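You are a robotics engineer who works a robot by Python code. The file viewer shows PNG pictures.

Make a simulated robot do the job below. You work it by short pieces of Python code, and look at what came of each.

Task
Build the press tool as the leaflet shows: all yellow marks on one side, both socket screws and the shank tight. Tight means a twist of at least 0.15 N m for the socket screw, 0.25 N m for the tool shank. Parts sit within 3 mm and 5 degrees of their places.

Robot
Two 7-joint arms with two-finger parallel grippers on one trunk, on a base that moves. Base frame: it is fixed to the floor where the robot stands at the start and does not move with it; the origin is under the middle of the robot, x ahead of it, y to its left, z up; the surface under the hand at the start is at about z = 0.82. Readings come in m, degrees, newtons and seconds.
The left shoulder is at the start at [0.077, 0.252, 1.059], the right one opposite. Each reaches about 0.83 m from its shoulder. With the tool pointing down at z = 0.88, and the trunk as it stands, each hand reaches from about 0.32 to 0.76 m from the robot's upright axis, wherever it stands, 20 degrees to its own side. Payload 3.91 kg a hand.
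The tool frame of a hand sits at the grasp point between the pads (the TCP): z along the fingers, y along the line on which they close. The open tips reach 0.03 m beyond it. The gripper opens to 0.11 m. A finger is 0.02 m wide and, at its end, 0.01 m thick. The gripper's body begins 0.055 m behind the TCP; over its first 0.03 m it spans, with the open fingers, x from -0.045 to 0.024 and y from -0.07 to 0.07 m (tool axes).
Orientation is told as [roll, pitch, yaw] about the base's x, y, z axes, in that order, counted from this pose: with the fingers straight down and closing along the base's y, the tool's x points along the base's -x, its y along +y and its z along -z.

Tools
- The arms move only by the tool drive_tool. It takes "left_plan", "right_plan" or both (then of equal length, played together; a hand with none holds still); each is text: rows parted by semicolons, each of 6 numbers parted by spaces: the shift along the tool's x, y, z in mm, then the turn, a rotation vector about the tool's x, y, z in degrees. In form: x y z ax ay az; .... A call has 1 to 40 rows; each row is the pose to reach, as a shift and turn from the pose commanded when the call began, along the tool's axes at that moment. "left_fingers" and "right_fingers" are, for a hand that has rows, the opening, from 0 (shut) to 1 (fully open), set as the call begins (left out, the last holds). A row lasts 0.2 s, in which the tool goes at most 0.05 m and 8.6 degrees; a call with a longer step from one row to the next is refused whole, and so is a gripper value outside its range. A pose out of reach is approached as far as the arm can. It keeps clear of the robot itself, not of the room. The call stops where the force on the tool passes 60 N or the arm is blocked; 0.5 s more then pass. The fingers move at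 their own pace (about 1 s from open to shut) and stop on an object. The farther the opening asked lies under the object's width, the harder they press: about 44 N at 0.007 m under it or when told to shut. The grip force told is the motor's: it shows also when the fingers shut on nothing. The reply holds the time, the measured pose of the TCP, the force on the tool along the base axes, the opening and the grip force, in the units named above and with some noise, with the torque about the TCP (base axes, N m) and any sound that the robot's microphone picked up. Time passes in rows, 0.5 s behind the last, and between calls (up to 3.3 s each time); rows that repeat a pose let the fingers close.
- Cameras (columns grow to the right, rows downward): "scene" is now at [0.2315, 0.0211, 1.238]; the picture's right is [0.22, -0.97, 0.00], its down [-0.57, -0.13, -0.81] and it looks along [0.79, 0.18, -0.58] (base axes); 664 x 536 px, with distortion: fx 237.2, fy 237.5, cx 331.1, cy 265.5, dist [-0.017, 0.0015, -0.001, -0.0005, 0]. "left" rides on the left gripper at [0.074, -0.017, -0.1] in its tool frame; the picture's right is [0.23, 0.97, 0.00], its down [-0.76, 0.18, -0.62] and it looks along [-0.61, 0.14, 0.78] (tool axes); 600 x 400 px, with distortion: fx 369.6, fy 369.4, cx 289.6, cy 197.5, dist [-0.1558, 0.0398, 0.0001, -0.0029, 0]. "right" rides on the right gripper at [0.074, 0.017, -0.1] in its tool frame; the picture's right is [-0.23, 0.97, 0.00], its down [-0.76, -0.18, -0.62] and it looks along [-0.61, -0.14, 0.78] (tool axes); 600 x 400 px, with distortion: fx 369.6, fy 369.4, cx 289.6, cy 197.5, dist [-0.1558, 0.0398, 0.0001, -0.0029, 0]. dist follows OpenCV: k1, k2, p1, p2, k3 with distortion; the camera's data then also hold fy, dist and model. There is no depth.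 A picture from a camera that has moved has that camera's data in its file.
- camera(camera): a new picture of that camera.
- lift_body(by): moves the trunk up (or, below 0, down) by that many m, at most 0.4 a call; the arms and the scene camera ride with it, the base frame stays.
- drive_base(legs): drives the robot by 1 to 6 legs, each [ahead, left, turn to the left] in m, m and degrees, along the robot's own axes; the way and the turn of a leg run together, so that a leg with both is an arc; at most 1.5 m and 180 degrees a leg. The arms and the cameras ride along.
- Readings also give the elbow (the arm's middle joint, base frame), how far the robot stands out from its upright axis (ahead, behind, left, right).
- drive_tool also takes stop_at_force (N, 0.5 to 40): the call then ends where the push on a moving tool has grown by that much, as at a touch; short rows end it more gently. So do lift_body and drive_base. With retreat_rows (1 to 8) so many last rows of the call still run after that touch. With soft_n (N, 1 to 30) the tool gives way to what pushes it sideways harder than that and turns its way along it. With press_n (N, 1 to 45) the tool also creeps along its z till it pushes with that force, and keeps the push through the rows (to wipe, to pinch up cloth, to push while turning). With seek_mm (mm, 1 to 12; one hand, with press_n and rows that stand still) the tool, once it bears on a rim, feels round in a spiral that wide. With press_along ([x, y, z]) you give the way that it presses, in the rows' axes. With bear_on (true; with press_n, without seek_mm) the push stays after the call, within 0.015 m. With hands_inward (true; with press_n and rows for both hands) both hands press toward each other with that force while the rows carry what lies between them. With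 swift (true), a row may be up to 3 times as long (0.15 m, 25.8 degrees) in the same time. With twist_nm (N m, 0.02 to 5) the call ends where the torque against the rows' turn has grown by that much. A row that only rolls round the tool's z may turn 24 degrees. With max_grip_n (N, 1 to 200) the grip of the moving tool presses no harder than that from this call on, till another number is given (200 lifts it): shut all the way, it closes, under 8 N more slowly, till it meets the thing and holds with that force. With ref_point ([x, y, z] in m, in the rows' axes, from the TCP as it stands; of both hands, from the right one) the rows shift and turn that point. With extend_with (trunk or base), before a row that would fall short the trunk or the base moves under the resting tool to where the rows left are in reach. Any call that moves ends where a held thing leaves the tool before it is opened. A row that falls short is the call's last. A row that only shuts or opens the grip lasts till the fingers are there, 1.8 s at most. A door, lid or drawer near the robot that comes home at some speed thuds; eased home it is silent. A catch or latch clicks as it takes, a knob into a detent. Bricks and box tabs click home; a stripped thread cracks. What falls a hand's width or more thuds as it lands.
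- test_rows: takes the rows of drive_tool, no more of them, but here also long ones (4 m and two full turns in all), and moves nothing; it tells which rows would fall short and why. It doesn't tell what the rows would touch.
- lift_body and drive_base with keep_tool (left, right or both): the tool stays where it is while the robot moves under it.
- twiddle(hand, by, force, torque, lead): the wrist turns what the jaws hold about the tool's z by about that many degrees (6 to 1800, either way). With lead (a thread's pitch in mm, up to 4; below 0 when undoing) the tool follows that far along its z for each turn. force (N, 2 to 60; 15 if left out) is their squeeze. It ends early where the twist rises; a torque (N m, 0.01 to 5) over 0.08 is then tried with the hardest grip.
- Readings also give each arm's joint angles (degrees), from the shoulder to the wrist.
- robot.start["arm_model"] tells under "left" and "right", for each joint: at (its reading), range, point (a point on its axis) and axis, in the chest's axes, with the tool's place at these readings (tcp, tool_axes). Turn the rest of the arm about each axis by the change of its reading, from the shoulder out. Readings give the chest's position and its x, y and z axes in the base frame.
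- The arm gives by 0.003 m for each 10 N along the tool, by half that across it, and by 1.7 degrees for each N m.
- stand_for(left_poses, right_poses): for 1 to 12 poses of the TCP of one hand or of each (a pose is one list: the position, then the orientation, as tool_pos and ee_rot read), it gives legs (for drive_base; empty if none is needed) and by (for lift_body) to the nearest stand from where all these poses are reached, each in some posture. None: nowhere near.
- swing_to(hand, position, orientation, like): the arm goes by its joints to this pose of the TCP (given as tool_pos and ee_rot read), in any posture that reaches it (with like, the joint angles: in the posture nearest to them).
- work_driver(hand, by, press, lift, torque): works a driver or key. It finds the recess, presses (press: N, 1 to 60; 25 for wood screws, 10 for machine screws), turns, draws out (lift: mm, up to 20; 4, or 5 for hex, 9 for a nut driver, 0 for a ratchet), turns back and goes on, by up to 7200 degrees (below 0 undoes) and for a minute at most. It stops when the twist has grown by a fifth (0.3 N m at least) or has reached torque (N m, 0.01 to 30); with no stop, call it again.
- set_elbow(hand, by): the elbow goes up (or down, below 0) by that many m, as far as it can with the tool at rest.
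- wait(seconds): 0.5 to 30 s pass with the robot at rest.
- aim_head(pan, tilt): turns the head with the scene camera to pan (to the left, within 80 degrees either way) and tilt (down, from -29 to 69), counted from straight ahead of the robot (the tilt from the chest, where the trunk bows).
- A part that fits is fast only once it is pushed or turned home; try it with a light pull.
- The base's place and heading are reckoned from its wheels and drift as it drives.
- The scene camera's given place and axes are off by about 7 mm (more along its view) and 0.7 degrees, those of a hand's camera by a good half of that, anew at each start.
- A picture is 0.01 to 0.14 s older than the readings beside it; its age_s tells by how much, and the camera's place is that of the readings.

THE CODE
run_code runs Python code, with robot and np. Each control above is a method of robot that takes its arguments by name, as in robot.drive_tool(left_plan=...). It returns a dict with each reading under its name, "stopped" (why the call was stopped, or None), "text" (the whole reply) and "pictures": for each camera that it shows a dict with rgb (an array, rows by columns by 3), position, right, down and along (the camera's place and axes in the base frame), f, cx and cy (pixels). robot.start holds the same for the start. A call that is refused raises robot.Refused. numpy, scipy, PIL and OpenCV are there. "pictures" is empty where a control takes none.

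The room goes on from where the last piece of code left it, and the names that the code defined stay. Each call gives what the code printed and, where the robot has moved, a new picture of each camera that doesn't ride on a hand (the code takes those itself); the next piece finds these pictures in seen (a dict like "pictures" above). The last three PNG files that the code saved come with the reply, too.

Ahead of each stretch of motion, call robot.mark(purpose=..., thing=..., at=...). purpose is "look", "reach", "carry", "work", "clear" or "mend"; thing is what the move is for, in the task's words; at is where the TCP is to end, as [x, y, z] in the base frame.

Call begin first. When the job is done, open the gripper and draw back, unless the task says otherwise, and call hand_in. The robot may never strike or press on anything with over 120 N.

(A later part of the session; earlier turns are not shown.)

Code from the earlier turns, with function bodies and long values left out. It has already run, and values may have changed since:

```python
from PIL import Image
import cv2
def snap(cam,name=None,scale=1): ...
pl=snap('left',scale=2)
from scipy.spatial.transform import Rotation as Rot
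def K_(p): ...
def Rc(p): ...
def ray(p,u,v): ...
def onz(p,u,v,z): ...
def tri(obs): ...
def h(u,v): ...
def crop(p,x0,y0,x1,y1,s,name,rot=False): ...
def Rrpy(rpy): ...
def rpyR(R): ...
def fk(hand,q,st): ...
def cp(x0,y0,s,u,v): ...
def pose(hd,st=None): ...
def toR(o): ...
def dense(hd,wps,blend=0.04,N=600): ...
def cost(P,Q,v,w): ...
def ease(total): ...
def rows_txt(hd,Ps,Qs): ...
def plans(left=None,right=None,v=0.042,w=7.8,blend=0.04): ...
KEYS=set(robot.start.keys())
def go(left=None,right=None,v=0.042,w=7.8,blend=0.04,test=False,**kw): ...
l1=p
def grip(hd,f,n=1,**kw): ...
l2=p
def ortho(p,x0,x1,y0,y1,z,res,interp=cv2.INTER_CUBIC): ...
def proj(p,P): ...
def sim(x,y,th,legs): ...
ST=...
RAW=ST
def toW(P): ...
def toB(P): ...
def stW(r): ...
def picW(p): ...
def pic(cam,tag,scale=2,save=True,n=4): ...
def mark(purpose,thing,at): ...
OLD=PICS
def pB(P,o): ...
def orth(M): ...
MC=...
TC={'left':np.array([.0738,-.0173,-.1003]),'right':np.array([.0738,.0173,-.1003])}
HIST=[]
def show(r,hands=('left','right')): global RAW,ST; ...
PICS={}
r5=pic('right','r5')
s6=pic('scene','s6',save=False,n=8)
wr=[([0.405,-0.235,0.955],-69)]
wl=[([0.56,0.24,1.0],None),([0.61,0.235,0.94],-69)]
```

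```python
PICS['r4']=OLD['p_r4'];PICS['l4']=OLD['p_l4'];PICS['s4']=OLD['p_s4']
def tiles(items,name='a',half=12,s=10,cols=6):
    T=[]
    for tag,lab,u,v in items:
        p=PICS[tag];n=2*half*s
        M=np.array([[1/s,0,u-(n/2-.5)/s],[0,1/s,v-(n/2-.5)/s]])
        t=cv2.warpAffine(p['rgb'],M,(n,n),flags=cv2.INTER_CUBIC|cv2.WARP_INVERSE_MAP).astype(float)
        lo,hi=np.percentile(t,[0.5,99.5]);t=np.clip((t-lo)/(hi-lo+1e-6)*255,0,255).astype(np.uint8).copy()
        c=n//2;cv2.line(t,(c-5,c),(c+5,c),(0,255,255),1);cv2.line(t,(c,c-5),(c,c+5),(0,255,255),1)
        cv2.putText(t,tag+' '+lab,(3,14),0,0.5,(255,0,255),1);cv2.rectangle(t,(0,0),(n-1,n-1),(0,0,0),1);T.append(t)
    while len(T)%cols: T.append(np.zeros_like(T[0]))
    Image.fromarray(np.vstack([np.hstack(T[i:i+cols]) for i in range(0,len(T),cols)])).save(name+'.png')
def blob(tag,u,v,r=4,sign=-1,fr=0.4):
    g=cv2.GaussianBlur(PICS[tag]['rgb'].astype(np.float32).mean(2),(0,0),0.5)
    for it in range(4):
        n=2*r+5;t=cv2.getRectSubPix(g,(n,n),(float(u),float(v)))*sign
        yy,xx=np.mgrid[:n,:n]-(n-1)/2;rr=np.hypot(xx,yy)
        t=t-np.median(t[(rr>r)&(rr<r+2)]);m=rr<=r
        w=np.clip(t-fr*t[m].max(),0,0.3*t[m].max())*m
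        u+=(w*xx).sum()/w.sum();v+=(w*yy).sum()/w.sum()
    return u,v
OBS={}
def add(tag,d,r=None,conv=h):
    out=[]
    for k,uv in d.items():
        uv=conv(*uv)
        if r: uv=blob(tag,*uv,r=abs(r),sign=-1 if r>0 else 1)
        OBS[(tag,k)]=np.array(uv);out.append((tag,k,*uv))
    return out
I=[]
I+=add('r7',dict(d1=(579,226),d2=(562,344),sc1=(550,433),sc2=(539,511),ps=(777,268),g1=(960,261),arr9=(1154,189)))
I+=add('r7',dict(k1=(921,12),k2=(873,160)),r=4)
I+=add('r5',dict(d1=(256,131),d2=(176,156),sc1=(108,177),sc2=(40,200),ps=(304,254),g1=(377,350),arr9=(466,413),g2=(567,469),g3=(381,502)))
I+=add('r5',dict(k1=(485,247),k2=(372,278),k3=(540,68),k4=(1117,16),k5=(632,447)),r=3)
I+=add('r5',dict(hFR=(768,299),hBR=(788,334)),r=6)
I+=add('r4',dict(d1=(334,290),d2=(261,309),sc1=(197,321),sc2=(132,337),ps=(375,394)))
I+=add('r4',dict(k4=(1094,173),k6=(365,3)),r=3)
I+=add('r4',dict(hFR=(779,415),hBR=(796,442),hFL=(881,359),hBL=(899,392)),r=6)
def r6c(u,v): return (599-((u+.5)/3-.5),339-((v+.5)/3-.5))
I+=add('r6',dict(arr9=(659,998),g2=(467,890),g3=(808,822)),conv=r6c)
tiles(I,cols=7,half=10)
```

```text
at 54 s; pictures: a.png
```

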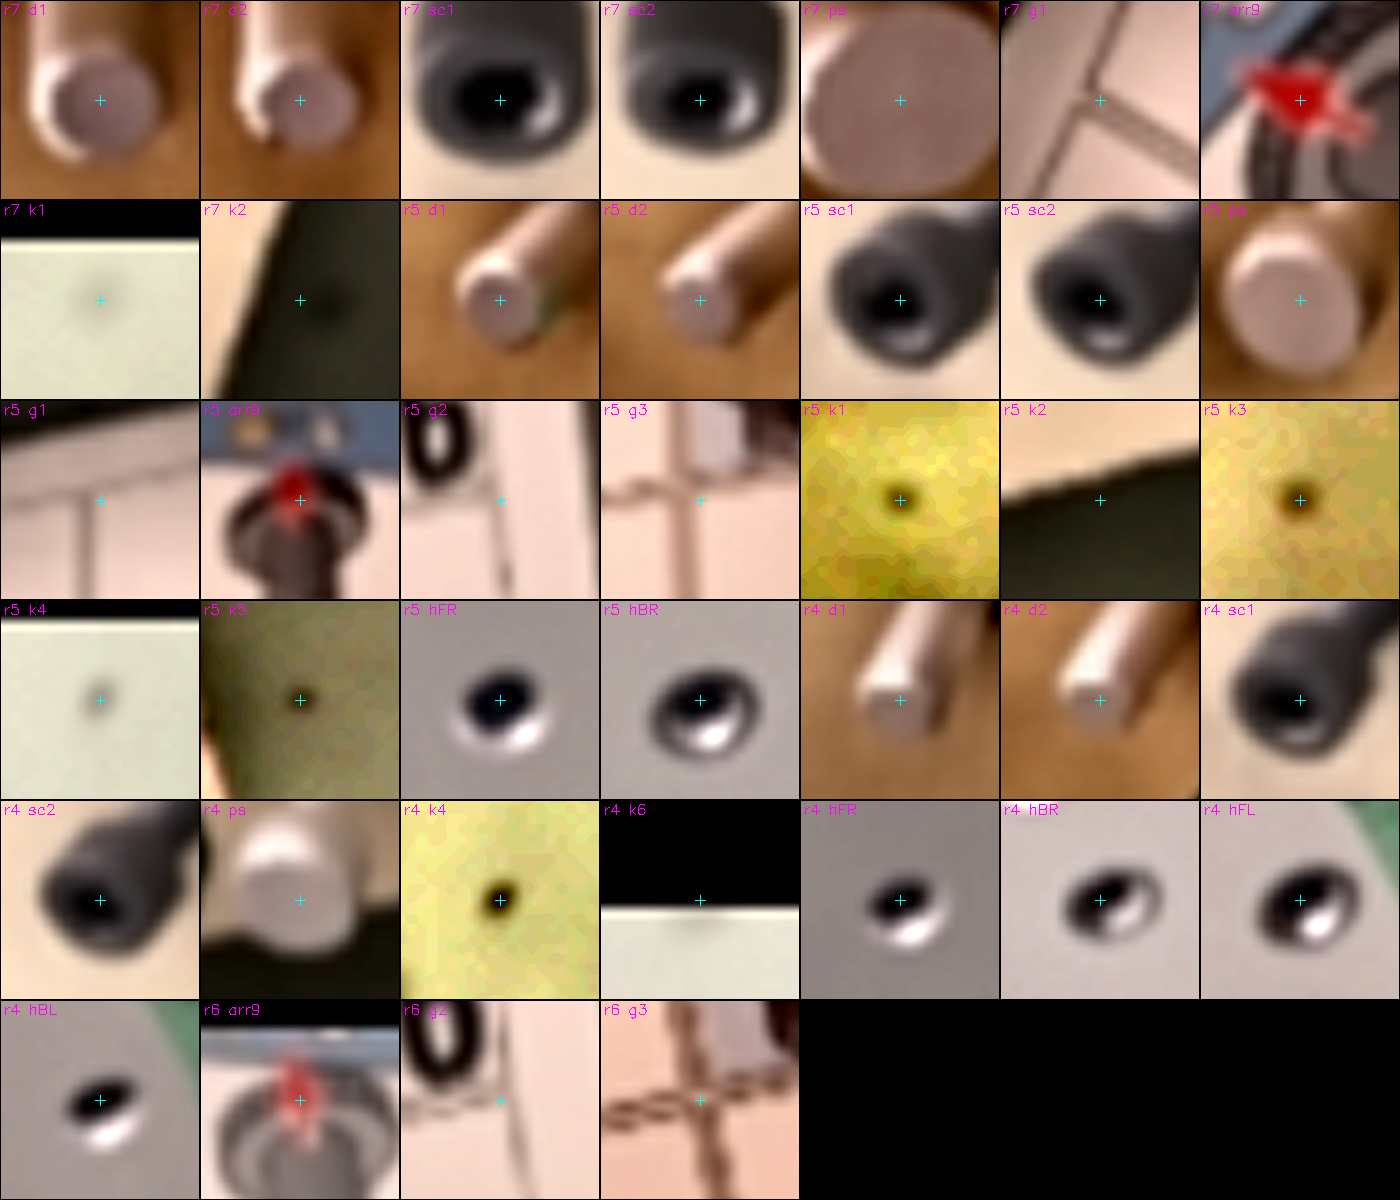

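```python
def adj(tag,d):
    for k,o in d.items():
        if o is None: OBS.pop((tag,k),None)
        else: OBS[(tag,k)]=OBS[(tag,k)]+np.array(o)
adj('r7',dict(d1=(.5,.3),d2=(.9,.5),sc1=(.5,.2),sc2=(.8,.2),ps=(.9,.5),g1=(-1.2,-.2),arr9=(0,-.2),k1=(0,-.6),k2=(2.4,.6)))
adj('r5',dict(d1=(0,.5),d2=(0,.8),sc1=(-.3,1),sc2=(-.6,1),ps=(-.7,1.3),g1=(-1.3,-.5),arr9=(-.6,-.8),g2=(-.4,-.3),g3=(-1.7,-1.3),hFR=(.3,1.2),hBR=(.4,1.3),k2=None))
adj('r4',dict(d1=(-.5,1.2),d2=(-.5,.8),sc1=(-.8,1),sc2=(.2,1.2),ps=(-.2,.5),hFR=(.6,1.2),hBR=(1.2,.4),hFL=(.9,.6),hBL=(.6,1.3),k6=None))
adj('r6',dict(arr9=(0,-.2),g2=(.8,.3),g3=(.2,.3)))
pl['st']=robot.start;pl['cam']='left';PICS['l0']=pl;PICS['l1']=l1;PICS['l2']=l2
I=add('r7',{'A-':(494,277),'A+':(663,239),'B-':(520,350),'C-':(406,374),'C+':(762,303),'D-':(436,362),'D+':(734,302)})
I+=add('r6',{'A-':(321,316),'A+':(857,202),'B-':(358,385),'B+':(858,283),'C-':(215,413),'C+':(992,259)})
I+=add('l0',{'A-':(310,196),'A+':(866,313),'B-':(309,275),'B+':(829,382),'C-':(168,260),'C+':(980,412)})
I+=add('l1',{'A-':(443,222),'A+':(757,288),'B+':(726,362),'C-':(325,287),'C+':(862,390)})
I+=add('l5',{'A-':(528,237),'A+':(680,272),'C-':(430,306),'C+':(777,370)})
tiles(I,cols=7,half=20,s=5)
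```

```text
at 54 s; pictures: a.png
```

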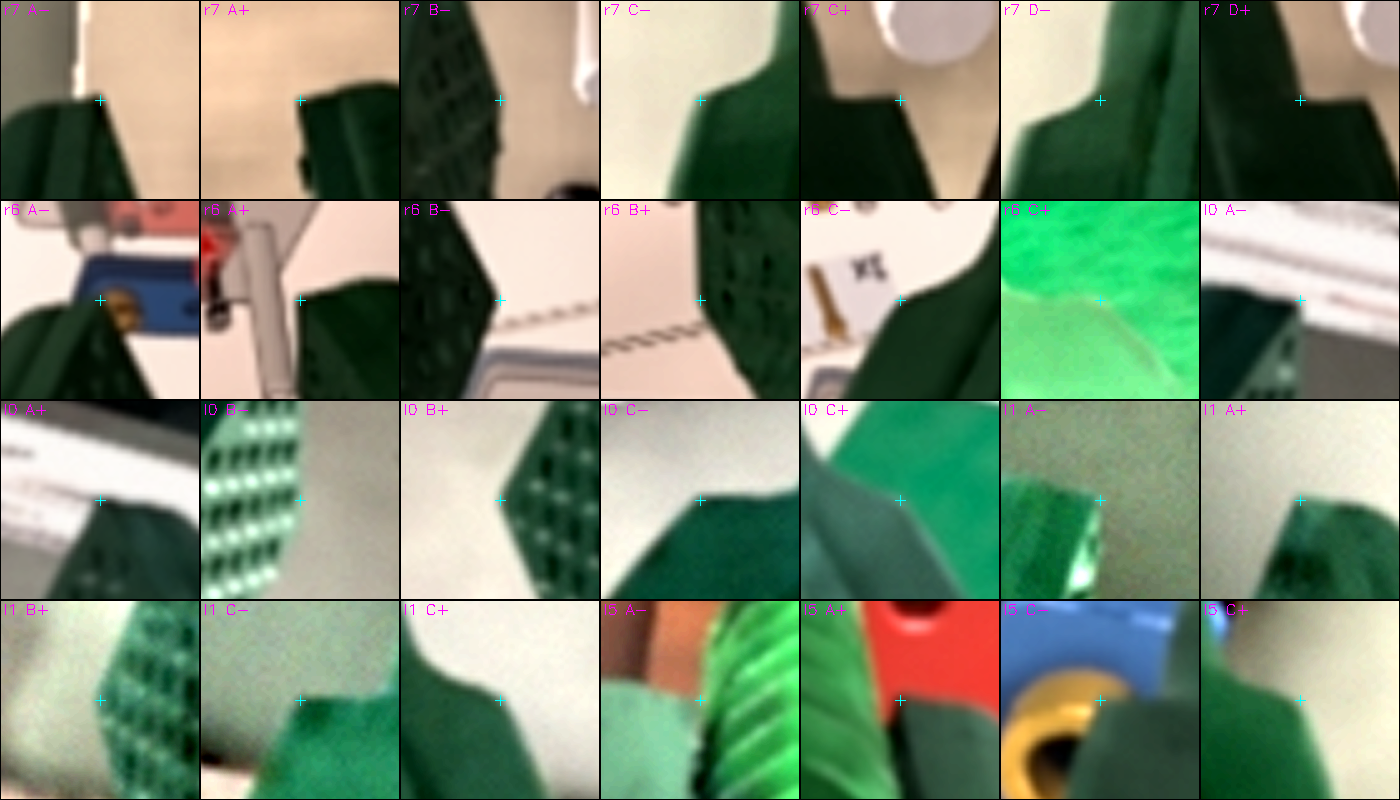

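```python
adj('r7',{'A-':(.3,-1),'A+':(-.4,-.4),'C+':(-.6,-.8),'D-':None,'D+':None,'C-':(-.2,-.4)})
adj('r6',{'A-':(-.3,0),'A+':(-.4,-.4),'B-':(-.2,-.4),'B+':(0,1),'C+':(0,0)})
adj('l0',{'A-':(.2,.3),'A+':(-.4,-.3),'B-':(-.4,.5),'C-':(0,-.8)})
adj('l1',{'A-':(.2,-1),'A+':(-.4,-1),'B+':(-.4,.6)});adj('l5',{'A-':None,'A+':(-.8,-1),'C-':(0,0)})
I=add('l5',dict(bFR=(401,69),bBR=(392,130),bPR=(442,106),bPL=(515,122),bFL=(568,97),rPR=(688,231),rPL=(751,244),rFL=(800,223),rBL=(778,279),hFL=(42,327)))
I+=add('l5',dict(k4=(284,212),k7=(843,292),k8=(895,312),k9=(914,355),k10=(559,487)),r=3)
I+=add('l4',dict(bFR=(386,247),bBR=(380,295),bPR=(422,276),hFL=(73,439),uM=(534,463),uL=(561,467),hFR=(13,484)))
I+=add('l4',dict(k4=(286,347),k7=(804,426),k8=(854,458)),r=3)
I+=add('l1',dict(ka=(390,55),kb=(991,90),kc=(886,334)),r=6)+add('l2',dict(ka=(319,112),kb=(1104,156),kc=(949,442)),r=7)
I+=add('l0',dict(stc=(1067,88)))+add('l1',dict(stc=(977,462)))+add('l2',dict(stc=(1041,574)))
I+=add('s6',dict(hFR=(896,493),hBR=(850,414),hFL=(635,583),hBL=(591,492)),conv=lambda u,v:cp(250,245,9,u,v))
I+=add('s6',dict(bFR=(921,645),bBR=(970,526),bPR=(865,589),bPL=(732,587),bFL=(620,651),bBL=(684,520),rPR=(464,449),rPL=(341,448),rFL=(225,505),rBL=(302,390),rFR=(509,496),rBR=(570,395),uL=(706,192),uM=(759,195),uR=(813,195)),conv=lambda u,v:cp(70,300,7,u,v))
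I+=add('s6',dict(d1=(392,411),d2=(582,411),sc1=(768,415),sc2=(952,415),ps=(303,148),pg=(480,146),sh=(785,127)),conv=lambda u,v:cp(430,310,8,u,v))
tiles(I,cols=9,half=8,s=10)
```

```text
at 54 s; pictures: a.png
```

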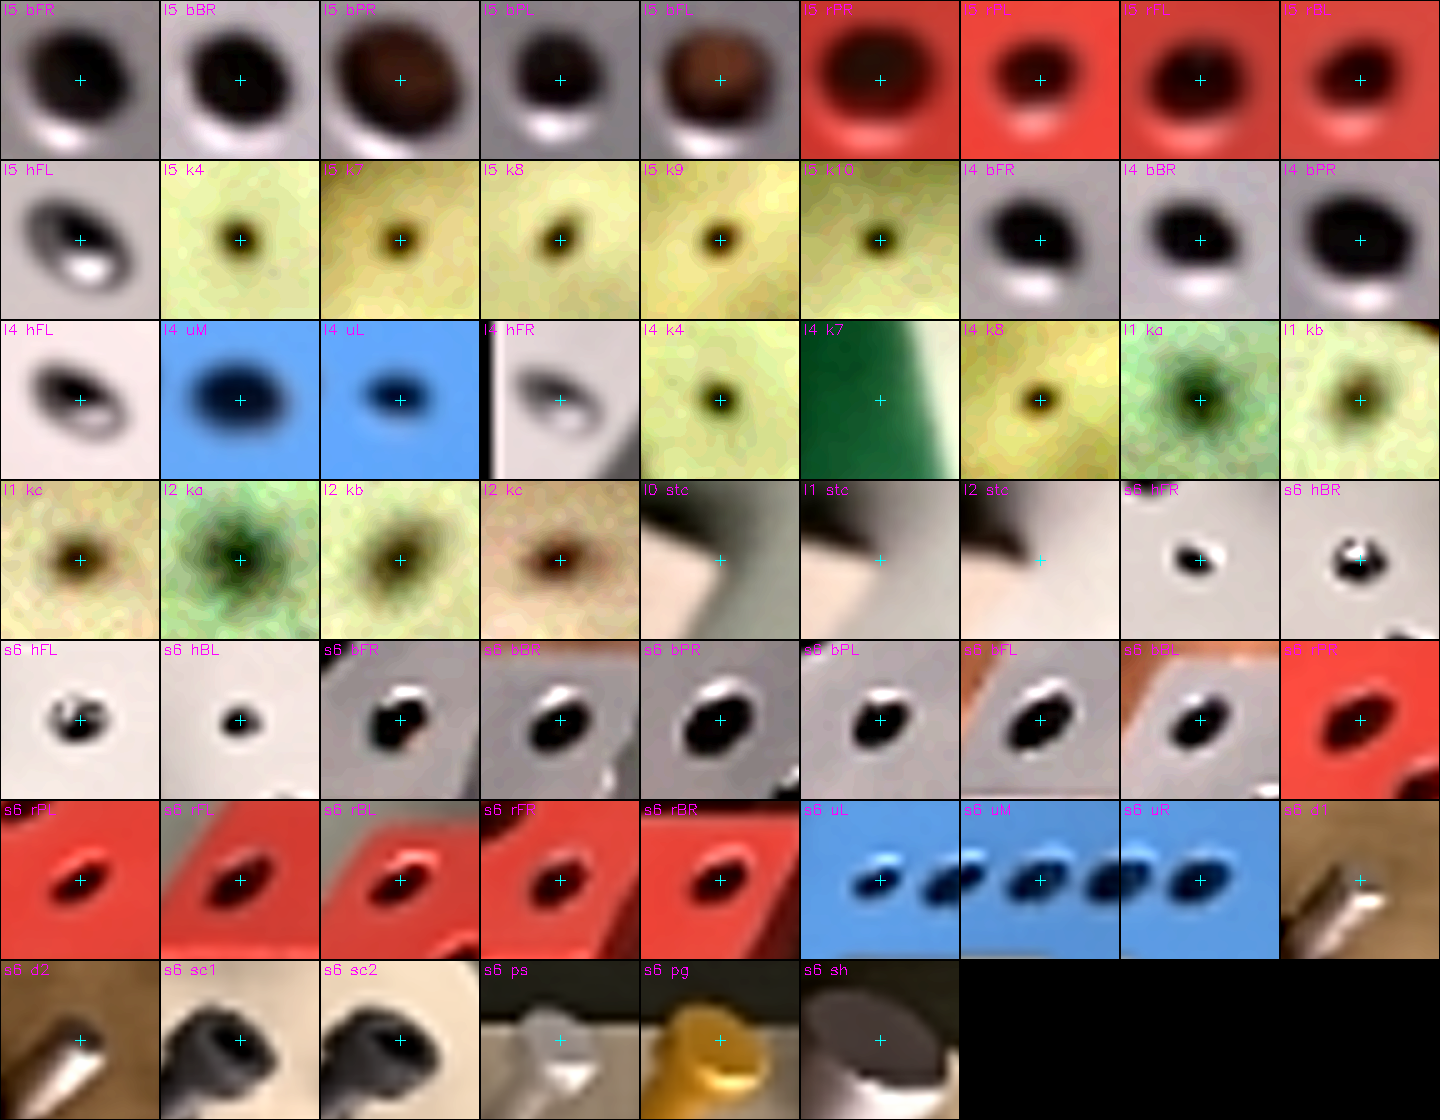

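```python
adj('l5',dict(bFR=(-.6,.8),bBR=(-.5,.9),bPR=(-.5,.7),bPL=(-.4,.5),bFL=(-.3,.8),rPR=(-.2,.3),rPL=(-.5,.5),rFL=(-.4,1.2),rBL=(-.6,.7),hFL=(-.2,.6)))
adj('l4',dict(bFR=(-.5,.8),bBR=(-.4,.8),bPR=(0,1),hFL=(0,.4),uM=(0,.5),uL=(0,.4),hFR=(0,.3),k7=None))
adj('l2',dict(stc=(-.8,.5)));adj('l0',dict(stc=(.5,.3)));adj('l1',dict(stc=(.3,.3)))
adj('s6',{k:(0,-.4) for k in 'bFR bBR bPR bPL bFL bBL rPR rPL rFL rBL rFR rBR uL uM uR'.split()});adj('s6',dict(sh=(-.6,0)))
add('l4',dict(k7=(832,426)),r=3)
OBS[('l4','k8')],OBS[('l4','k9')]=OBS[('l4','k7')],OBS[('l4','k8')];del OBS[('l4','k7')]
from scipy.optimize import least_squares
def corr(p,c):
    q=dict(p);R=orth(Rc(p));q['position']=np.array(p['position'])+R@c[:3];R=R@Rot.from_rotvec(c[3:]).as_matrix()
    q['right'],q['down'],q['along']=R.T;return q
def tool_of(p):
    Q=orth(Rc(p))@MC[p['cam']].T;return np.array(p['position'])-Q@TC[p['cam']],Q
CAL={c:np.zeros(6) for c in ('left','right','scene')};LM={}
isF=lambda k:len(k)==2 and k[1] in '+-'
EXTRA=[]
def BA(verbose=True):
    global LM,FG,ZT
    from collections import Counter
    cnt=Counter(k for t,k in OBS if not isF(k));names=[k for k in cnt if cnt[k]>1]
    X0=[]
    for k in names:
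        t=[t for t,kk in OBS if kk==k and t[1:]!='4'][0];X0.append(LM.get(k,onz(PICS[t],*OBS[(t,k)],.84)))
    x0=np.r_[np.zeros(18),[.08,0,0],[.01,0,.03,.012,.016,.01],.82,np.ravel(X0)]
    keys=[(t,k) for t,k in OBS if isF(k) or k in names];tags=sorted({t for t,k in keys})
    def res(x,rep=False):
        C=dict(zip(('left','right','scene'),x[:18].reshape(3,6)));b=x[18:21];f=x[21:27];zt=x[27];X=dict(zip(names,x[28:].reshape(-1,3)))
        Rb=Rot.from_euler('z',b[2]).as_matrix();out=[]
        for t in tags:
            p=PICS[t];q=corr(p,C[p['cam']]);ks=[k for tt,k in keys if tt==t];Ps=[];sg=[]
            for k in ks:
                if isF(k):
                    P,Q=tool_of(p);s=1 if k[1]=='+' else -1;w=p['st'][p['cam']+'_grip_width']/2
                    Ps.append(P+Q@{'A':[f[0],s*(w+f[1]),f[2]],'B':[-f[0],s*(w+f[1]),f[2]],'C':[f[3],s*(w+f[4]),f[5]]}[k[0]]);sg.append(1.2 if k[0]=='C' else .7)
                else:
                    Ps.append(Rb@X[k]+[b[0],b[1],0] if t[1:]=='4' else X[k]);sg.append(.8 if t[1:]=='4' else .5)
            e=proj(q,Ps)-np.array([OBS[(t,k)] for k in ks]);out.append((e/np.array(sg)[:,None]).ravel())
            if rep: print(t,'rms %.2f'%np.sqrt((e**2).mean()),{k:tuple(ee.round(1).tolist()) for k,ee in zip(ks,e) if abs(ee).max()>1.0})
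        for c in C: out.append(C[c]/(np.r_[[.007]*3,[.012]*3]*(1 if c=='scene' else .55)))
        out.append([(f[2]-.03)/.0005,f[1]/.0005,(b[0]-.081)/.003,(zt-.82)/.005]+[(X[k][2]-zt)/.0002 for k in names if k[0]=='k'])
        for g in 'hbru':
            z=np.array([X[k][2] for k in names if k[0]==g and k[1].isupper()])
            if len(z): out.append((z-z.mean())/.0002)
        for fn in EXTRA: out.append(np.ravel(fn(C,X,zt)))
        return np.concatenate(out)
    s=least_squares(res,x0,loss='soft_l1',f_scale=1.5,x_scale=.01)
    x=s.x;res(x,verbose);sd=np.sqrt(np.diag(np.linalg.inv(s.jac.T@s.jac)))
    for i,c in enumerate(('left','right','scene')):
        CAL[c]=x[6*i:6*i+6];print(c,(CAL[c][:3]*1e3).round(2),np.degrees(CAL[c][3:]).round(2),'sd',(sd[6*i:6*i+3]*1e3).round(2),np.degrees(sd[6*i+3:6*i+6]).round(2))
    FG=x[21:27];ZT=x[27];print('base',x[18:21],'finger',FG,'table',ZT)
    LM=dict(zip(names,x[28:].reshape(-1,3)))
    return dict(zip(names,sd[28:].reshape(-1,3)))
SD=BA()
for k in LM: print(k,LM[k],(SD[k]*1e3).round(1))
def C_(tag): return corr(PICS[tag],CAL[PICS[tag]['cam']])
```

```text
l0 rms 1.11 {'B-': (0.5, 4.0)}
l1 rms 0.48 {}
l2 rms 0.21 {}
l4 rms 3.73 {'hFL': (0.2, 1.9), 'hFR': (-10.8, -12.4), 'k8': (1.1, -0.0), 'k9': (1.3, 0.1)}
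l5 rms 0.30 {}
r4 rms 0.55 {'k4': (-1.6, -0.5)}
r5 rms 0.31 {}
r6 rms 0.43 {}
r7 rms 0.26 {}
s6 rms 0.21 {}
left [-1.45 -0.6   0.95] [ 0.19 -0.45  0.26] sd [0.39 0.65 0.69] [0.14 0.14 0.09]
right [-2.28 -0.53 -4.75] [0.04 0.16 0.35] sd [0.32 0.62 0.6 ] [0.1  0.1  0.08]
scene [  2.1   -4.33 -14.41] [ 0.18  0.39 -0.47] sd [2.34 2.79 1.21] [0.36 0.22 0.12]
base [0.0811 0.0001 0.0004] finger [ 0.0096  0.0011  0.0284  0.0101  0.0145 -0.0015] table 0.8226470444312454
d1 [ 0.4049 -0.2474  0.8685] [0.4 1.1 2.4]
d2 [ 0.4052 -0.2878  0.8685] [0.4 1.6 2.5]
sc1 [ 0.4054 -0.3278  0.8651] [0.5 1.9 2.4]
sc2 [ 0.4057 -0.3683  0.8648] [0.5 2.1 2.4]
ps [ 0.4597 -0.2466  0.881 ] [1.4 1.8 3.5]
g1 [ 0.5407 -0.2558  0.8365] [5.6 3.9 8.4]
arr9 [ 0.5661 -0.2063  0.8753] [0.9 0.4 1.2]
k1 [ 0.5025 -0.1808  0.8227] [0.6 0.5 1.1]
g2 [ 0.5863 -0.1569  0.9095] [1.1 0.5 1.1]
g3 [ 0.5859 -0.2568  0.9094] [1.2 0.5 1.1]
k4 [0.4463 0.144  0.8227] [0.8 0.6 1.1]
hFR [ 0.554  -0.0415  0.8453] [1.4 0.7 1.5]
hBR [ 0.5775 -0.0327  0.8453] [1.4 0.6 1.5]
hFL [0.5259 0.0188 0.8454] [1.3 0.8 1.5]
hBL [0.5534 0.0307 0.8453] [1.7 0.9 1.5]
bFR [0.3624 0.1982 0.8466] [0.7 0.6 1.7]
bBR [0.3885 0.1971 0.8466] [0.9 0.6 1.7]
bPR [0.3741 0.2162 0.8466] [0.8 0.6 1.7]
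bPL [0.3743 0.2466 0.8466] [0.8 0.6 1.7]
bFL [0.3599 0.2656 0.8466] [0.8 0.6 1.7]
rPR [0.4069 0.3312 0.8432] [1.5 1.2 3.3]
rPL [0.4065 0.3614 0.8432] [1.5 1.4 3.3]
rFL [0.3918 0.3801 0.8432] [1.4 1.5 3.3]
rBL [0.421  0.3806 0.8432] [1.6 1.6 3.3]
k8 [0.4342 0.4581 0.8227] [1.1 1.4 1.1]
k9 [0.4563 0.4824 0.8227] [1.2 1.6 1.1]
uM [0.4759 0.2878 0.8498] [1.8 1.2 2.3]
uL [0.4762 0.3028 0.8498] [1.8 1.2 2.3]
ka [0.3352 0.3327 0.8226] [0.5 0.3 1.1]
kb [0.3035 0.4982 0.8226] [0.4 0.8 1.1]
kc [0.3883 0.5055 0.8226] [0.8 0.9 1.1]
stc [0.4344 0.5711 0.825 ] [1.1 1.1 1.2]
at 54 s; pictures: none, as the robot has not moved
```

```python
OBS[('l4','hBR')]=OBS.pop(('l4','hFR'));del OBS[('l0','B-')]
SD=BA()
for k in 'd1 d2 sc1 sc2 hFR hBR hFL hBL'.split(): print(k,LM[k])
d=LM['d1']
mark('reach','first dowel pin (the left hand parks the spring)',[d[0],d[1],0.885])
go(left=[([0.6104,0.2337,0.8715],-69)],right=[([d[0],d[1],0.915],-69),([d[0],d[1],0.885],-69)],v=0.022)
l8=pic('left','l8');r8=pic('right','r8')
```

```text
l0 rms 0.33 {}
l1 rms 0.45 {}
l2 rms 0.19 {}
l4 rms 0.56 {'hFL': (-0.1, 1.5), 'k9': (1.1, 0.0)}
l5 rms 0.32 {}
r4 rms 0.54 {'k4': (-1.5, -0.4)}
r5 rms 0.30 {}
r6 rms 0.40 {}
r7 rms 0.24 {}
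s6 rms 0.20 {}
left [-1.71 -0.89  0.74] [ 0.03 -0.37  0.22] sd [0.37 0.67 0.72] [0.14 0.13 0.08]
right [-2.21 -0.42 -4.75] [0.04 0.13 0.37] sd [0.32 0.64 0.62] [0.1  0.1  0.08]
scene [  2.68  -5.71 -14.34] [ 0.06  0.34 -0.42] sd [2.32 2.79 1.23] [0.36 0.22 0.12]
base [ 0.0808  0.0005 -0.0007] finger [ 0.0096  0.001   0.0282  0.01    0.0146 -0.0015] table 0.8224450184563805
d1 [ 0.4048 -0.247   0.8695]
d2 [ 0.405  -0.2873  0.8695]
sc1 [ 0.4053 -0.3271  0.8661]
sc2 [ 0.4055 -0.3675  0.8657]
hFR [ 0.5533 -0.042   0.8457]
hBR [ 0.5772 -0.0328  0.8457]
hFL [0.5265 0.0193 0.8457]
hBL [0.5535 0.0306 0.8457]
t 55.2 stopped: None {"left joints allow a turn about the tool's z of": [140.0, -200.0], "right joints allow a turn about the tool's z of": [210.0, -130.0]}
  left [0.6099 0.2344 0.8727] [  0.08  -0.02 -68.97] (read [0.6099 0.2344 0.8731] ) F [ 0.51 -0.59 -0.7 ] T [-0.    0.02  0.03] w 0.0285 g 21.8 
     q [-45.5, 146.3, 70.5, 78.7, 102.4, -79.5, -27.2] elb [0.36 0.41 1.11] chest [ 0.061 -0.     1.07 ]
  right [ 0.4063 -0.2471  0.8847] [ -0.12  -0.03 -69.  ] (read [ 0.4072 -0.2468  0.8846] ) F [-0.29 -0.51 -0.9 ] T [-0.02 -0.    0.  ] w 0.0326 g 0.0 
     q [120.6, 59.9, -85.1, 129.3, -88.4, 93.2, -41.2] elb [ 0.27 -0.52  1.06] chest [ 0.061 -0.     1.07 ]
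at 55 s; pictures: scene, l8.png, r8.png
```

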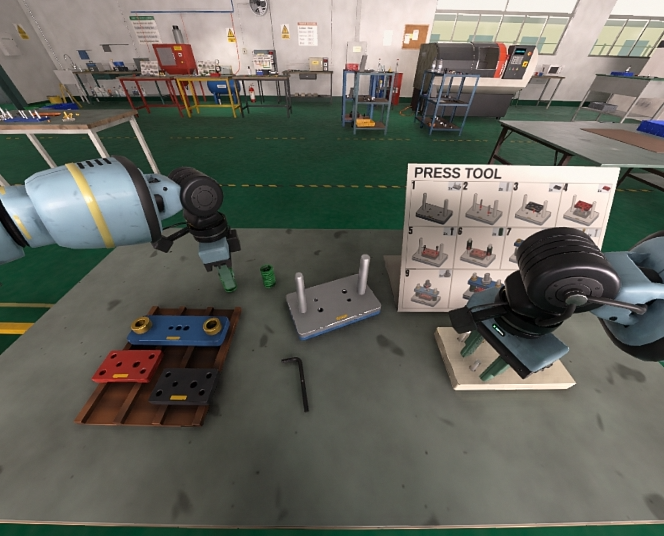

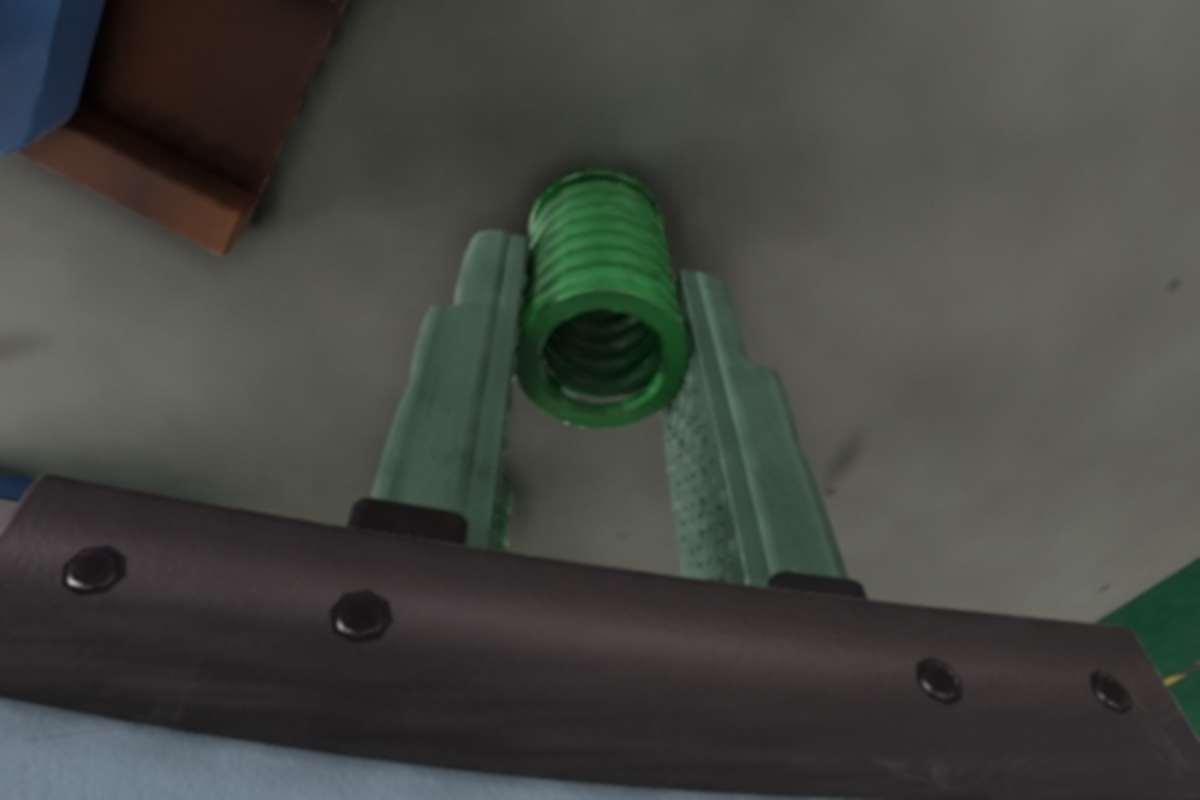

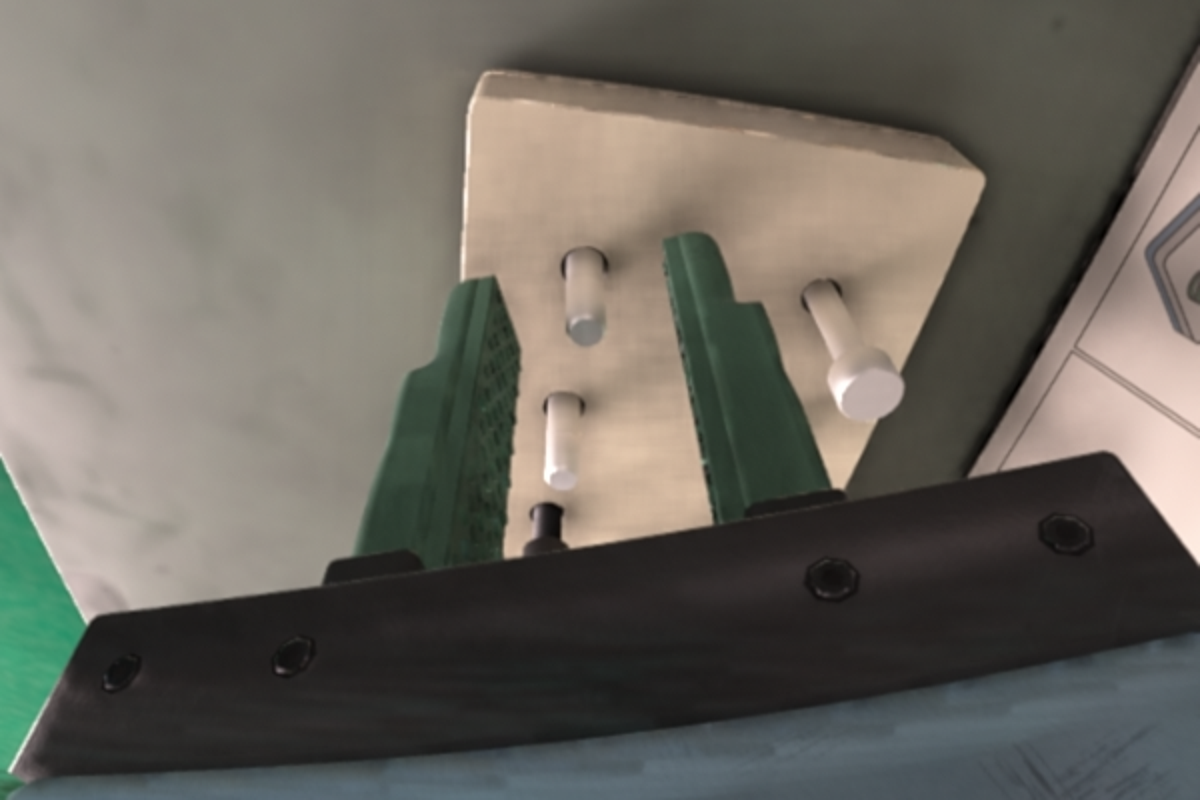

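```python
I=add('r8',dict(d1=(586,330),d2=(561,479),ps=(871,394),g1=(1074,349),bc1=(483,97),bc2=(985,180)))+add('r8',dict(k1=(1057,23)),r=6)
tiles(I,cols=7,half=20,s=5)
for t,k,u,v in I:
    if k in LM: print(k,proj(C_('r8'),LM[k])[0]-[u,v])
print(np.array([s['chest position'] for s in HIST]),[PICS[t]['position'] for t in ('s5','s6','s7')])
print([s['left_tool_pos'] for s in HIST[:2]],[s['left_ee_rot'] for s in HIST[:2]],[s['left_read'] for s in HIST[:2]])
```

```text
d1 [-2.5354  0.3712]
d2 [-1.3044 -0.3565]
ps [-1.8614  1.4979]
g1 [-0.8355  0.3475]
k1 [-1.4281 -1.2501]
[[ 0.061  -0.      1.0682]
 [ 0.0604  0.0001  1.0693]
 [ 0.0604 -0.      1.069 ]
 [ 0.0605 -0.0001  1.0705]] [array([0.2303, 0.0008, 1.2279]), array([0.2292, 0.001 , 1.2278]), array([0.2292, 0.0008, 1.2275])]
[array([0.3489, 0.2713, 1.0494]), array([0.3474, 0.2721, 1.048 ])] [array([-0.064,  0.424, -0.045]), array([-0.005,  0.363, -0.022])] [(array([0.3492, 0.2721, 1.0485]), array([ 0. ,  0.3, -0.2])), (array([0.3481, 0.2715, 1.048 ]), array([ 0. ,  0.4, -0.1]))]
at 55 s; pictures: a.png
```

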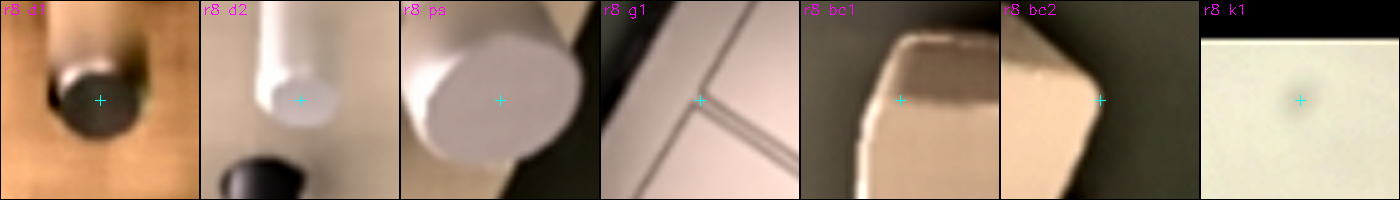

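```python
adj('r8',dict(d1=(.3,1),d2=(.8,.4),ps=(.8,0),g1=(-.5,0),bc1=None,bc2=None))
def intool(tag,u,v,zt):
    p=PICS[tag];q=C_(tag);P,Q=tool_of(p);o=Q.T@(q['position']-P);d=Q.T@ray(q,u,v)
    return o+d*(zt-o[2])/d[2]
for z in (.014,.016,.018): print(intool('r8',*OBS[('r8','d1')],z)*1e3)
for z in (.036,.04,.044): print(intool('r8',*h(584,265),z)*1e3)
```

```text
[ 0.8667 -0.274  14.    ]
[-0.435  -0.5487 16.    ]
[-1.7367 -0.8234 18.    ]
[ 3.3632  0.052  36.    ]
[ 1.2412 -0.4016 40.    ]
[-0.8809 -0.8552 44.    ]
at 55 s; pictures: none, as the robot has not moved
```

```python
r=show(robot.drive_tool(left_plan='0 0 1.2; 0 0 1.2; 0 0 1.2',right_plan='0 0 0 0 0 0'.join(['',';',';','']),left_fingers=0.5,right_fingers=0) if False else robot.drive_tool(left_plan='; '.join(['0 0 1.2 0 0 0']*3),right_plan='; '.join(['0 0 0 0 0 0']*3),left_fingers=0.5,right_fingers=0))
l9=pic('left','l9');r9=pic('right','r9')
```

```text
t 55.9 stopped: None {'left_mean force': array([ 0.44,  0.03, -0.02]), 'right_mean force': array([ 0.2 ,  0.05, -0.19]), "left joints allow a turn about the tool's z of": [140.0, -200.0], "right joints allow a turn about the tool's z of": [210.0, -130.0]}
  left [0.6107 0.2352 0.8707] [ -0.17   0.06 -69.07] (read [0.6105 0.235  0.8712] ) F [ 0.11 -0.3  -0.1 ] T [ 0.   -0.02 -0.02] w 0.0554 g 0.0 
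     q [-45.7, 146.5, 70.5, 78.3, 102.6, -79.6, -27.4] elb [0.36 0.41 1.11] chest [ 0.061 -0.     1.07 ]
  right [ 0.4062 -0.2471  0.8846] [ -0.12  -0.02 -69.  ] (read [ 0.4072 -0.2468  0.8845] ) F [0.19 0.6  0.2 ] T [ 0.02 -0.01  0.01] w 0.0063 g 44.2 
     q [120.6, 59.9, -85.1, 129.3, -88.4, 93.2, -41.2] elb [ 0.27 -0.52  1.06] chest [ 0.061 -0.     1.07 ]
at 56 s; pictures: scene, l9.png, r9.png
```

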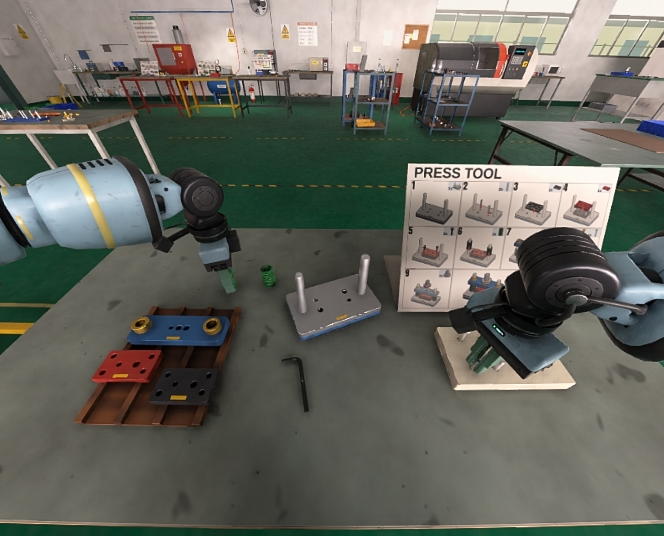

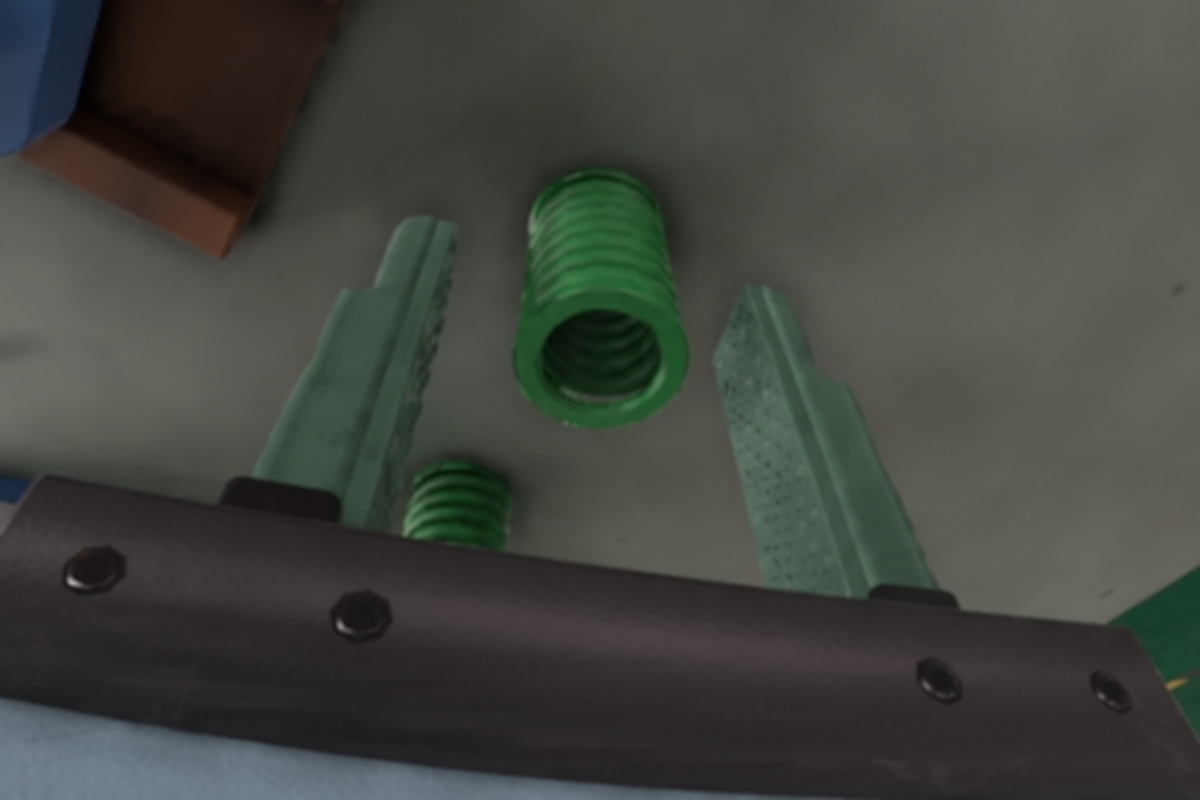

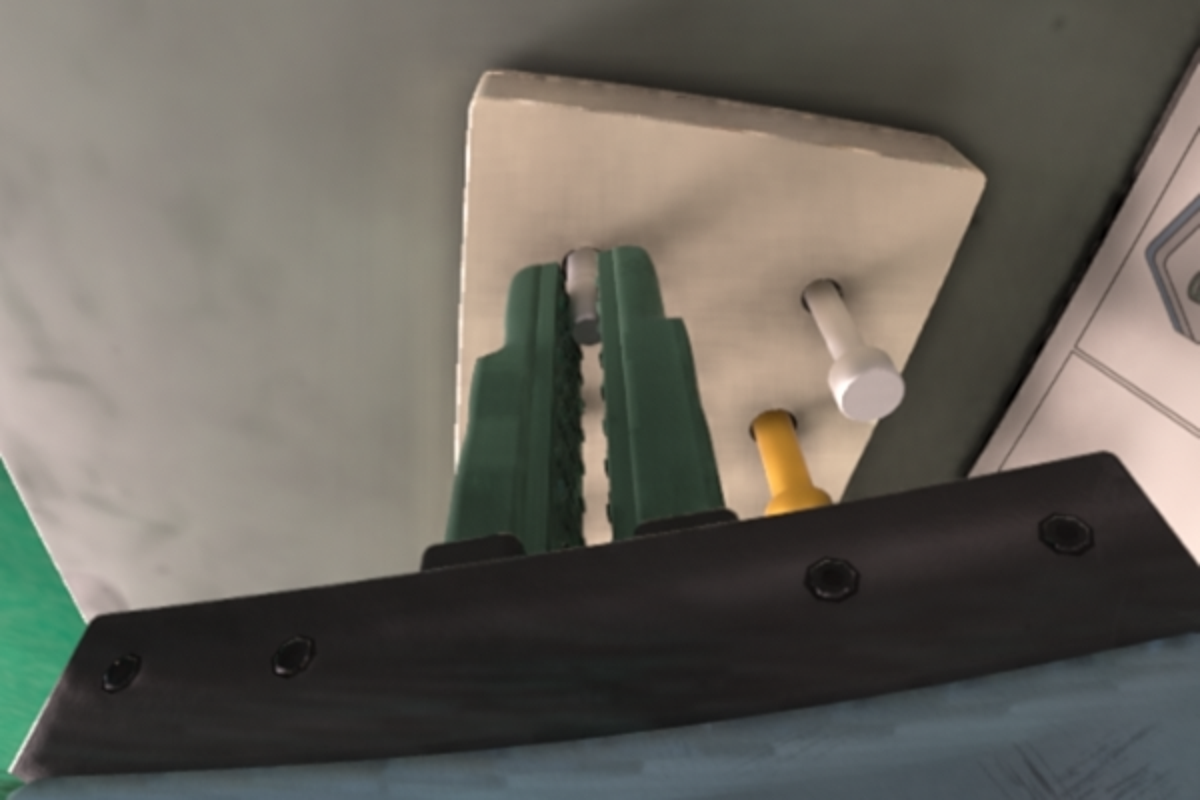

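```python
EST={}
def meas(hd):
    p=picW(robot.camera(camera=hd)['pictures'][hd]);Q=orth(Rc(p))@MC[hd].T;return p['position']-Q@TC[hd],Q
def f_pred(hd,row,free=None):
    e=EST[hd];d=np.array(row[:3])/1000
    e['P']=e['P']+e['Q']@d;e['Q']=e['Q']@Rot.from_rotvec(row[3:],degrees=True).as_matrix()
    L=np.linalg.norm(d);A=np.linalg.norm(row[3:])
    e['vP']=e['vP']+(.00005)**2+(.0012*L)**2+(3e-6*A)**2;e['vQ']=e['vQ']+.01**2+(.12*L)**2+(.0005*A)**2
    if free is not None: e['vP']=e['vP']+np.array(free[:3])**2;e['vQ']=e['vQ']+np.array(free[3:])**2
def f_upd(hd,P,Q):
    e=EST[hd];dP=P-e['P'];dQ=Rot.from_matrix(Q@e['Q'].T).as_rotvec(degrees=True)
    e['vP']=np.where(dP**2>12*(e['vP']+.0005**2),dP**2*4,e['vP']);e['vQ']=np.where(dQ**2>12*(e['vQ']+.11**2),dQ**2*4,e['vQ'])
    k=e['vP']/(e['vP']+.0005**2);e['P']=e['P']+k*dP;e['vP']=e['vP']*(1-k)
    k=e['vQ']/(e['vQ']+.11**2);e['Q']=Rot.from_rotvec(k*dQ,degrees=True).as_matrix()@e['Q'];e['vQ']=e['vQ']*(1-k)
    return dP,dQ
def setpic(p,P,Q):
    hd=p['cam'];p['position']=P+Q@TC[hd];p['right'],p['down'],p['along']=(Q@MC[hd]).T
chain={'right':[(0,1,([0.43,-0.285,1.05],[0,-39,0])),(1,2,([0.405,-0.235,0.955],-69)),(2,3,([0.4048,-0.247,0.885],-69))],'left':[(1,2,([0.61,0.235,0.94],-69)),(2,3,([0.6104,0.2337,0.8715],-69)),(3,4,None)]}
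ptag={'right':[['r5'],['r6'],['r7'],['r8','r9']],'left':[['l5'],['l7'],['l8'],['l9']]}
for hd in chain:
    P,Q=pose(hd,HIST[0]);EST[hd]=dict(P=P,Q=Q,vP=np.full(3,.0005**2),vQ=np.full(3,.11**2));rows=[];keep=[dict(EST[hd])]
    if hd=='left': f_upd(hd,*pose(hd,HIST[1]));keep=[dict(EST[hd])]
    pred=[]
    for a,b,t in chain[hd]:
        P0,Q0=pose(hd,HIST[a]);row=np.array([0,0,1.2,0,0,0]) if t is None else np.r_[Q0.T@(t[0]-P0)*1000,Rot.from_matrix(Q0.T@toR(t[1])).as_rotvec(degrees=True)]
        f_pred(hd,row);pred.append(dict(EST[hd]));print(hd,f_upd(hd,*pose(hd,HIST[b])));keep.append(dict(EST[hd]))
    P,Q=keep[-1]['P'],keep[-1]['Q']
    for i in range(3,-1,-1):
        if i<3:
            P=keep[i]['P']+keep[i]['vP']/pred[i]['vP']*(P-pred[i]['P']);Q=Rot.from_rotvec(keep[i]['vQ']/pred[i]['vQ']*Rot.from_matrix(Q@pred[i]['Q'].T).as_rotvec()).as_matrix()@keep[i]['Q']
        for t in ptag[hd][i]: setpic(PICS[t],P,Q)
def pose(hd,st=None):
    if st is None: return EST[hd]['P'].copy(),EST[hd]['Q'].copy()
    return np.array(st[hd+'_tool_pos'],float),Rrpy(st[hd+'_ee_rot'])
LASTM={hd:meas(hd) for hd in EST}
def show(r,hands=('left','right')):
    global ST,RAW
    RAW=r;ST=r=stW(r);inn={}
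    for hd in ('left','right'):
        P,Q=meas(hd);inn[hd]=None
        if np.linalg.norm(P-LASTM[hd][0])>.0003 or np.abs(Q-LASTM[hd][1]).max()>.002: inn[hd]=(f_upd(hd,P,Q)[0]*1e3).round(1);LASTM[hd]=(P,Q)
        r[hd+'_read']=(r[hd+'_tool_pos'],r[hd+'_ee_rot']);r[hd+'_tool_pos']=EST[hd]['P'].copy();r[hd+'_ee_rot']=np.round(rpyR(EST[hd]['Q']),3)
    HIST.append(r)
    print('t',r['clock'],'stopped:',r['stopped'],{k:v for k,v in r.items() if k not in KEYS and k!='stops so far' and not k.endswith('_read') and not k.startswith('stopped') and not any(k.startswith(o) for o in ('left','right') if o not in hands)})
    for hd in hands:
        print(' ',hd,r[hd+'_tool_pos'],r[hd+'_ee_rot'].round(2),'inn',inn[hd],'F',r[hd+'_force'],'T',r[hd+'_torque'],'w',r[hd+'_grip_width'],'g',r[hd+'_finger_force'],'\n     q',r[hd+'_joint angles'],'elb',r[hd+'_elbow'].round(2),'chest',r['chest position'].round(3))
    return r
def drive(**kw):
    r=robot.drive_tool(**kw);hands=[hd for hd in ('left','right') if hd+'_plan' in kw]
    for hd in hands:
        row=np.array(kw[hd+'_plan'].split(';')[-1].split(),float);free=None
        if 'press_n' in kw or r['stopped']: free=[.0003,.0003,.05,.05,.05,.05]
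        if 'seek_mm' in kw or 'soft_n' in kw: free=[.002,.002,.05,.3,.3,.3]
        if 'twist_nm' in kw and r['stopped']: free[5]=100
        f_pred(hd,row,free)
    return show(r,hands)
def go(left=None,right=None,v=0.042,w=7.8,blend=0.04,test=False,**kw):
    pl_=plans(left,right,v,w,blend)
    if test:
        print([len(x.split(';')) for x in pl_.values()],robot.test_rows(**pl_)['text']);return
    return drive(**pl_,**kw)
def grip(hd,f,n=1,**kw): return drive(**{hd+'_plan':'; '.join(['0 0 0 0 0 0']*n),hd+'_fingers':f},**kw)
def pic(cam,tag,scale=2,save=True,n=4):
    L=[robot.camera(camera=cam)['pictures'][cam] for i in range(n)]
    p=picW(L[-1]);p['rgb']=np.mean([l['rgb'] for l in L],0).round().astype(np.uint8);p['cam']=cam;p['st']=ST;p['tag']=tag
    if cam!='scene': setpic(p,*pose(cam))
    PICS[tag]=p
    if save: Image.fromarray(p['rgb'][:(310 if cam!='scene' else None)]).resize((p['rgb'].shape[1]*scale,(310 if cam!='scene' else 536)*scale),Image.BICUBIC).save(tag+'.png')
    return p
SD=BA()
for k in 'd1 d2 sc1 sc2 hFR hBR hFL hBL bPR bPL'.split(): print(k,LM[k])
Pr,_=pose('right');Pl,_=pose('left');print(Pr,rpyR(pose('right')[1]),Pl,rpyR(_))
H=LM['hBL'];B=(LM['bPR']+LM['bPL'])/2
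wr=[([Pr[0],Pr[1],0.955],-69),([0.485,-0.01,0.96],None),([H[0],H[1],0.955],None),([H[0],H[1],0.93],-69)]
wl=[([Pl[0],Pl[1],0.97],-69),([B[0],B[1]+.005,0.95],-90)]
go(left=wl,right=wr,test=True)
```

```text
right (array([-0.0007, -0.0001,  0.0015]), array([0.1897, 0.0258, 0.0425]))
right (array([-0.0011, -0.0006,  0.0004]), array([ 0.112 , -0.1928, -0.0803]))
right (array([ 0.0011, -0.0003, -0.0001]), array([-0.0021, -0.0191, -0.0502]))
left (array([-0.0002, -0.0008, -0.0006]), array([-0.039 , -0.151 , -0.0646]))
left (array([-0.0005,  0.0003,  0.001 ]), array([-0.0102, -0.1716, -0.0129]))
left (array([ 0.0005,  0.001 , -0.0003]), array([-0.0267,  0.1454, -0.1019]))
l0 rms 0.33 {}
l1 rms 0.44 {}
l2 rms 0.19 {}
l4 rms 0.45 {'hFL': (0.0, 1.1)}
l5 rms 0.28 {}
r4 rms 0.41 {'k4': (-1.1, -0.1)}
r5 rms 0.29 {}
r6 rms 0.43 {}
r7 rms 0.33 {}
r8 rms 0.17 {}
s6 rms 0.20 {}
left [-2.06 -0.76  0.84] [-0.05 -0.23  0.18] sd [0.35 0.71 0.77] [0.13 0.13 0.08]
right [-2.21 -0.21 -4.66] [-0.01  0.15  0.33] sd [0.27 0.67 0.67] [0.08 0.09 0.08]
scene [  2.05  -6.31 -15.02] [ 0.04  0.32 -0.48] sd [2.29 2.7  1.21] [0.34 0.21 0.11]
base [ 0.0813  0.0006 -0.0014] finger [ 0.0096  0.0008  0.0275  0.0098  0.0145 -0.0018] table 0.8220932431492967
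d1 [ 0.4053 -0.2473  0.8695]
d2 [ 0.4055 -0.2872  0.8701]
sc1 [ 0.4062 -0.3281  0.8652]
sc2 [ 0.4065 -0.3686  0.865 ]
hFR [ 0.5548 -0.0415  0.8448]
hBR [ 0.5789 -0.0323  0.8448]
hFL [0.5273 0.02   0.8448]
hBL [0.5545 0.0314 0.8448]
bPR [0.3743 0.2174 0.8473]
bPL [0.3744 0.2477 0.8473]
[ 0.4056 -0.2469  0.8848] [ -0.127   -0.0238 -68.9665] [0.6103 0.2345 0.8709] [ -0.0618   0.0383 -68.99  ]
[12, 12] every row is in reach
at 56 s; pictures: scene
```

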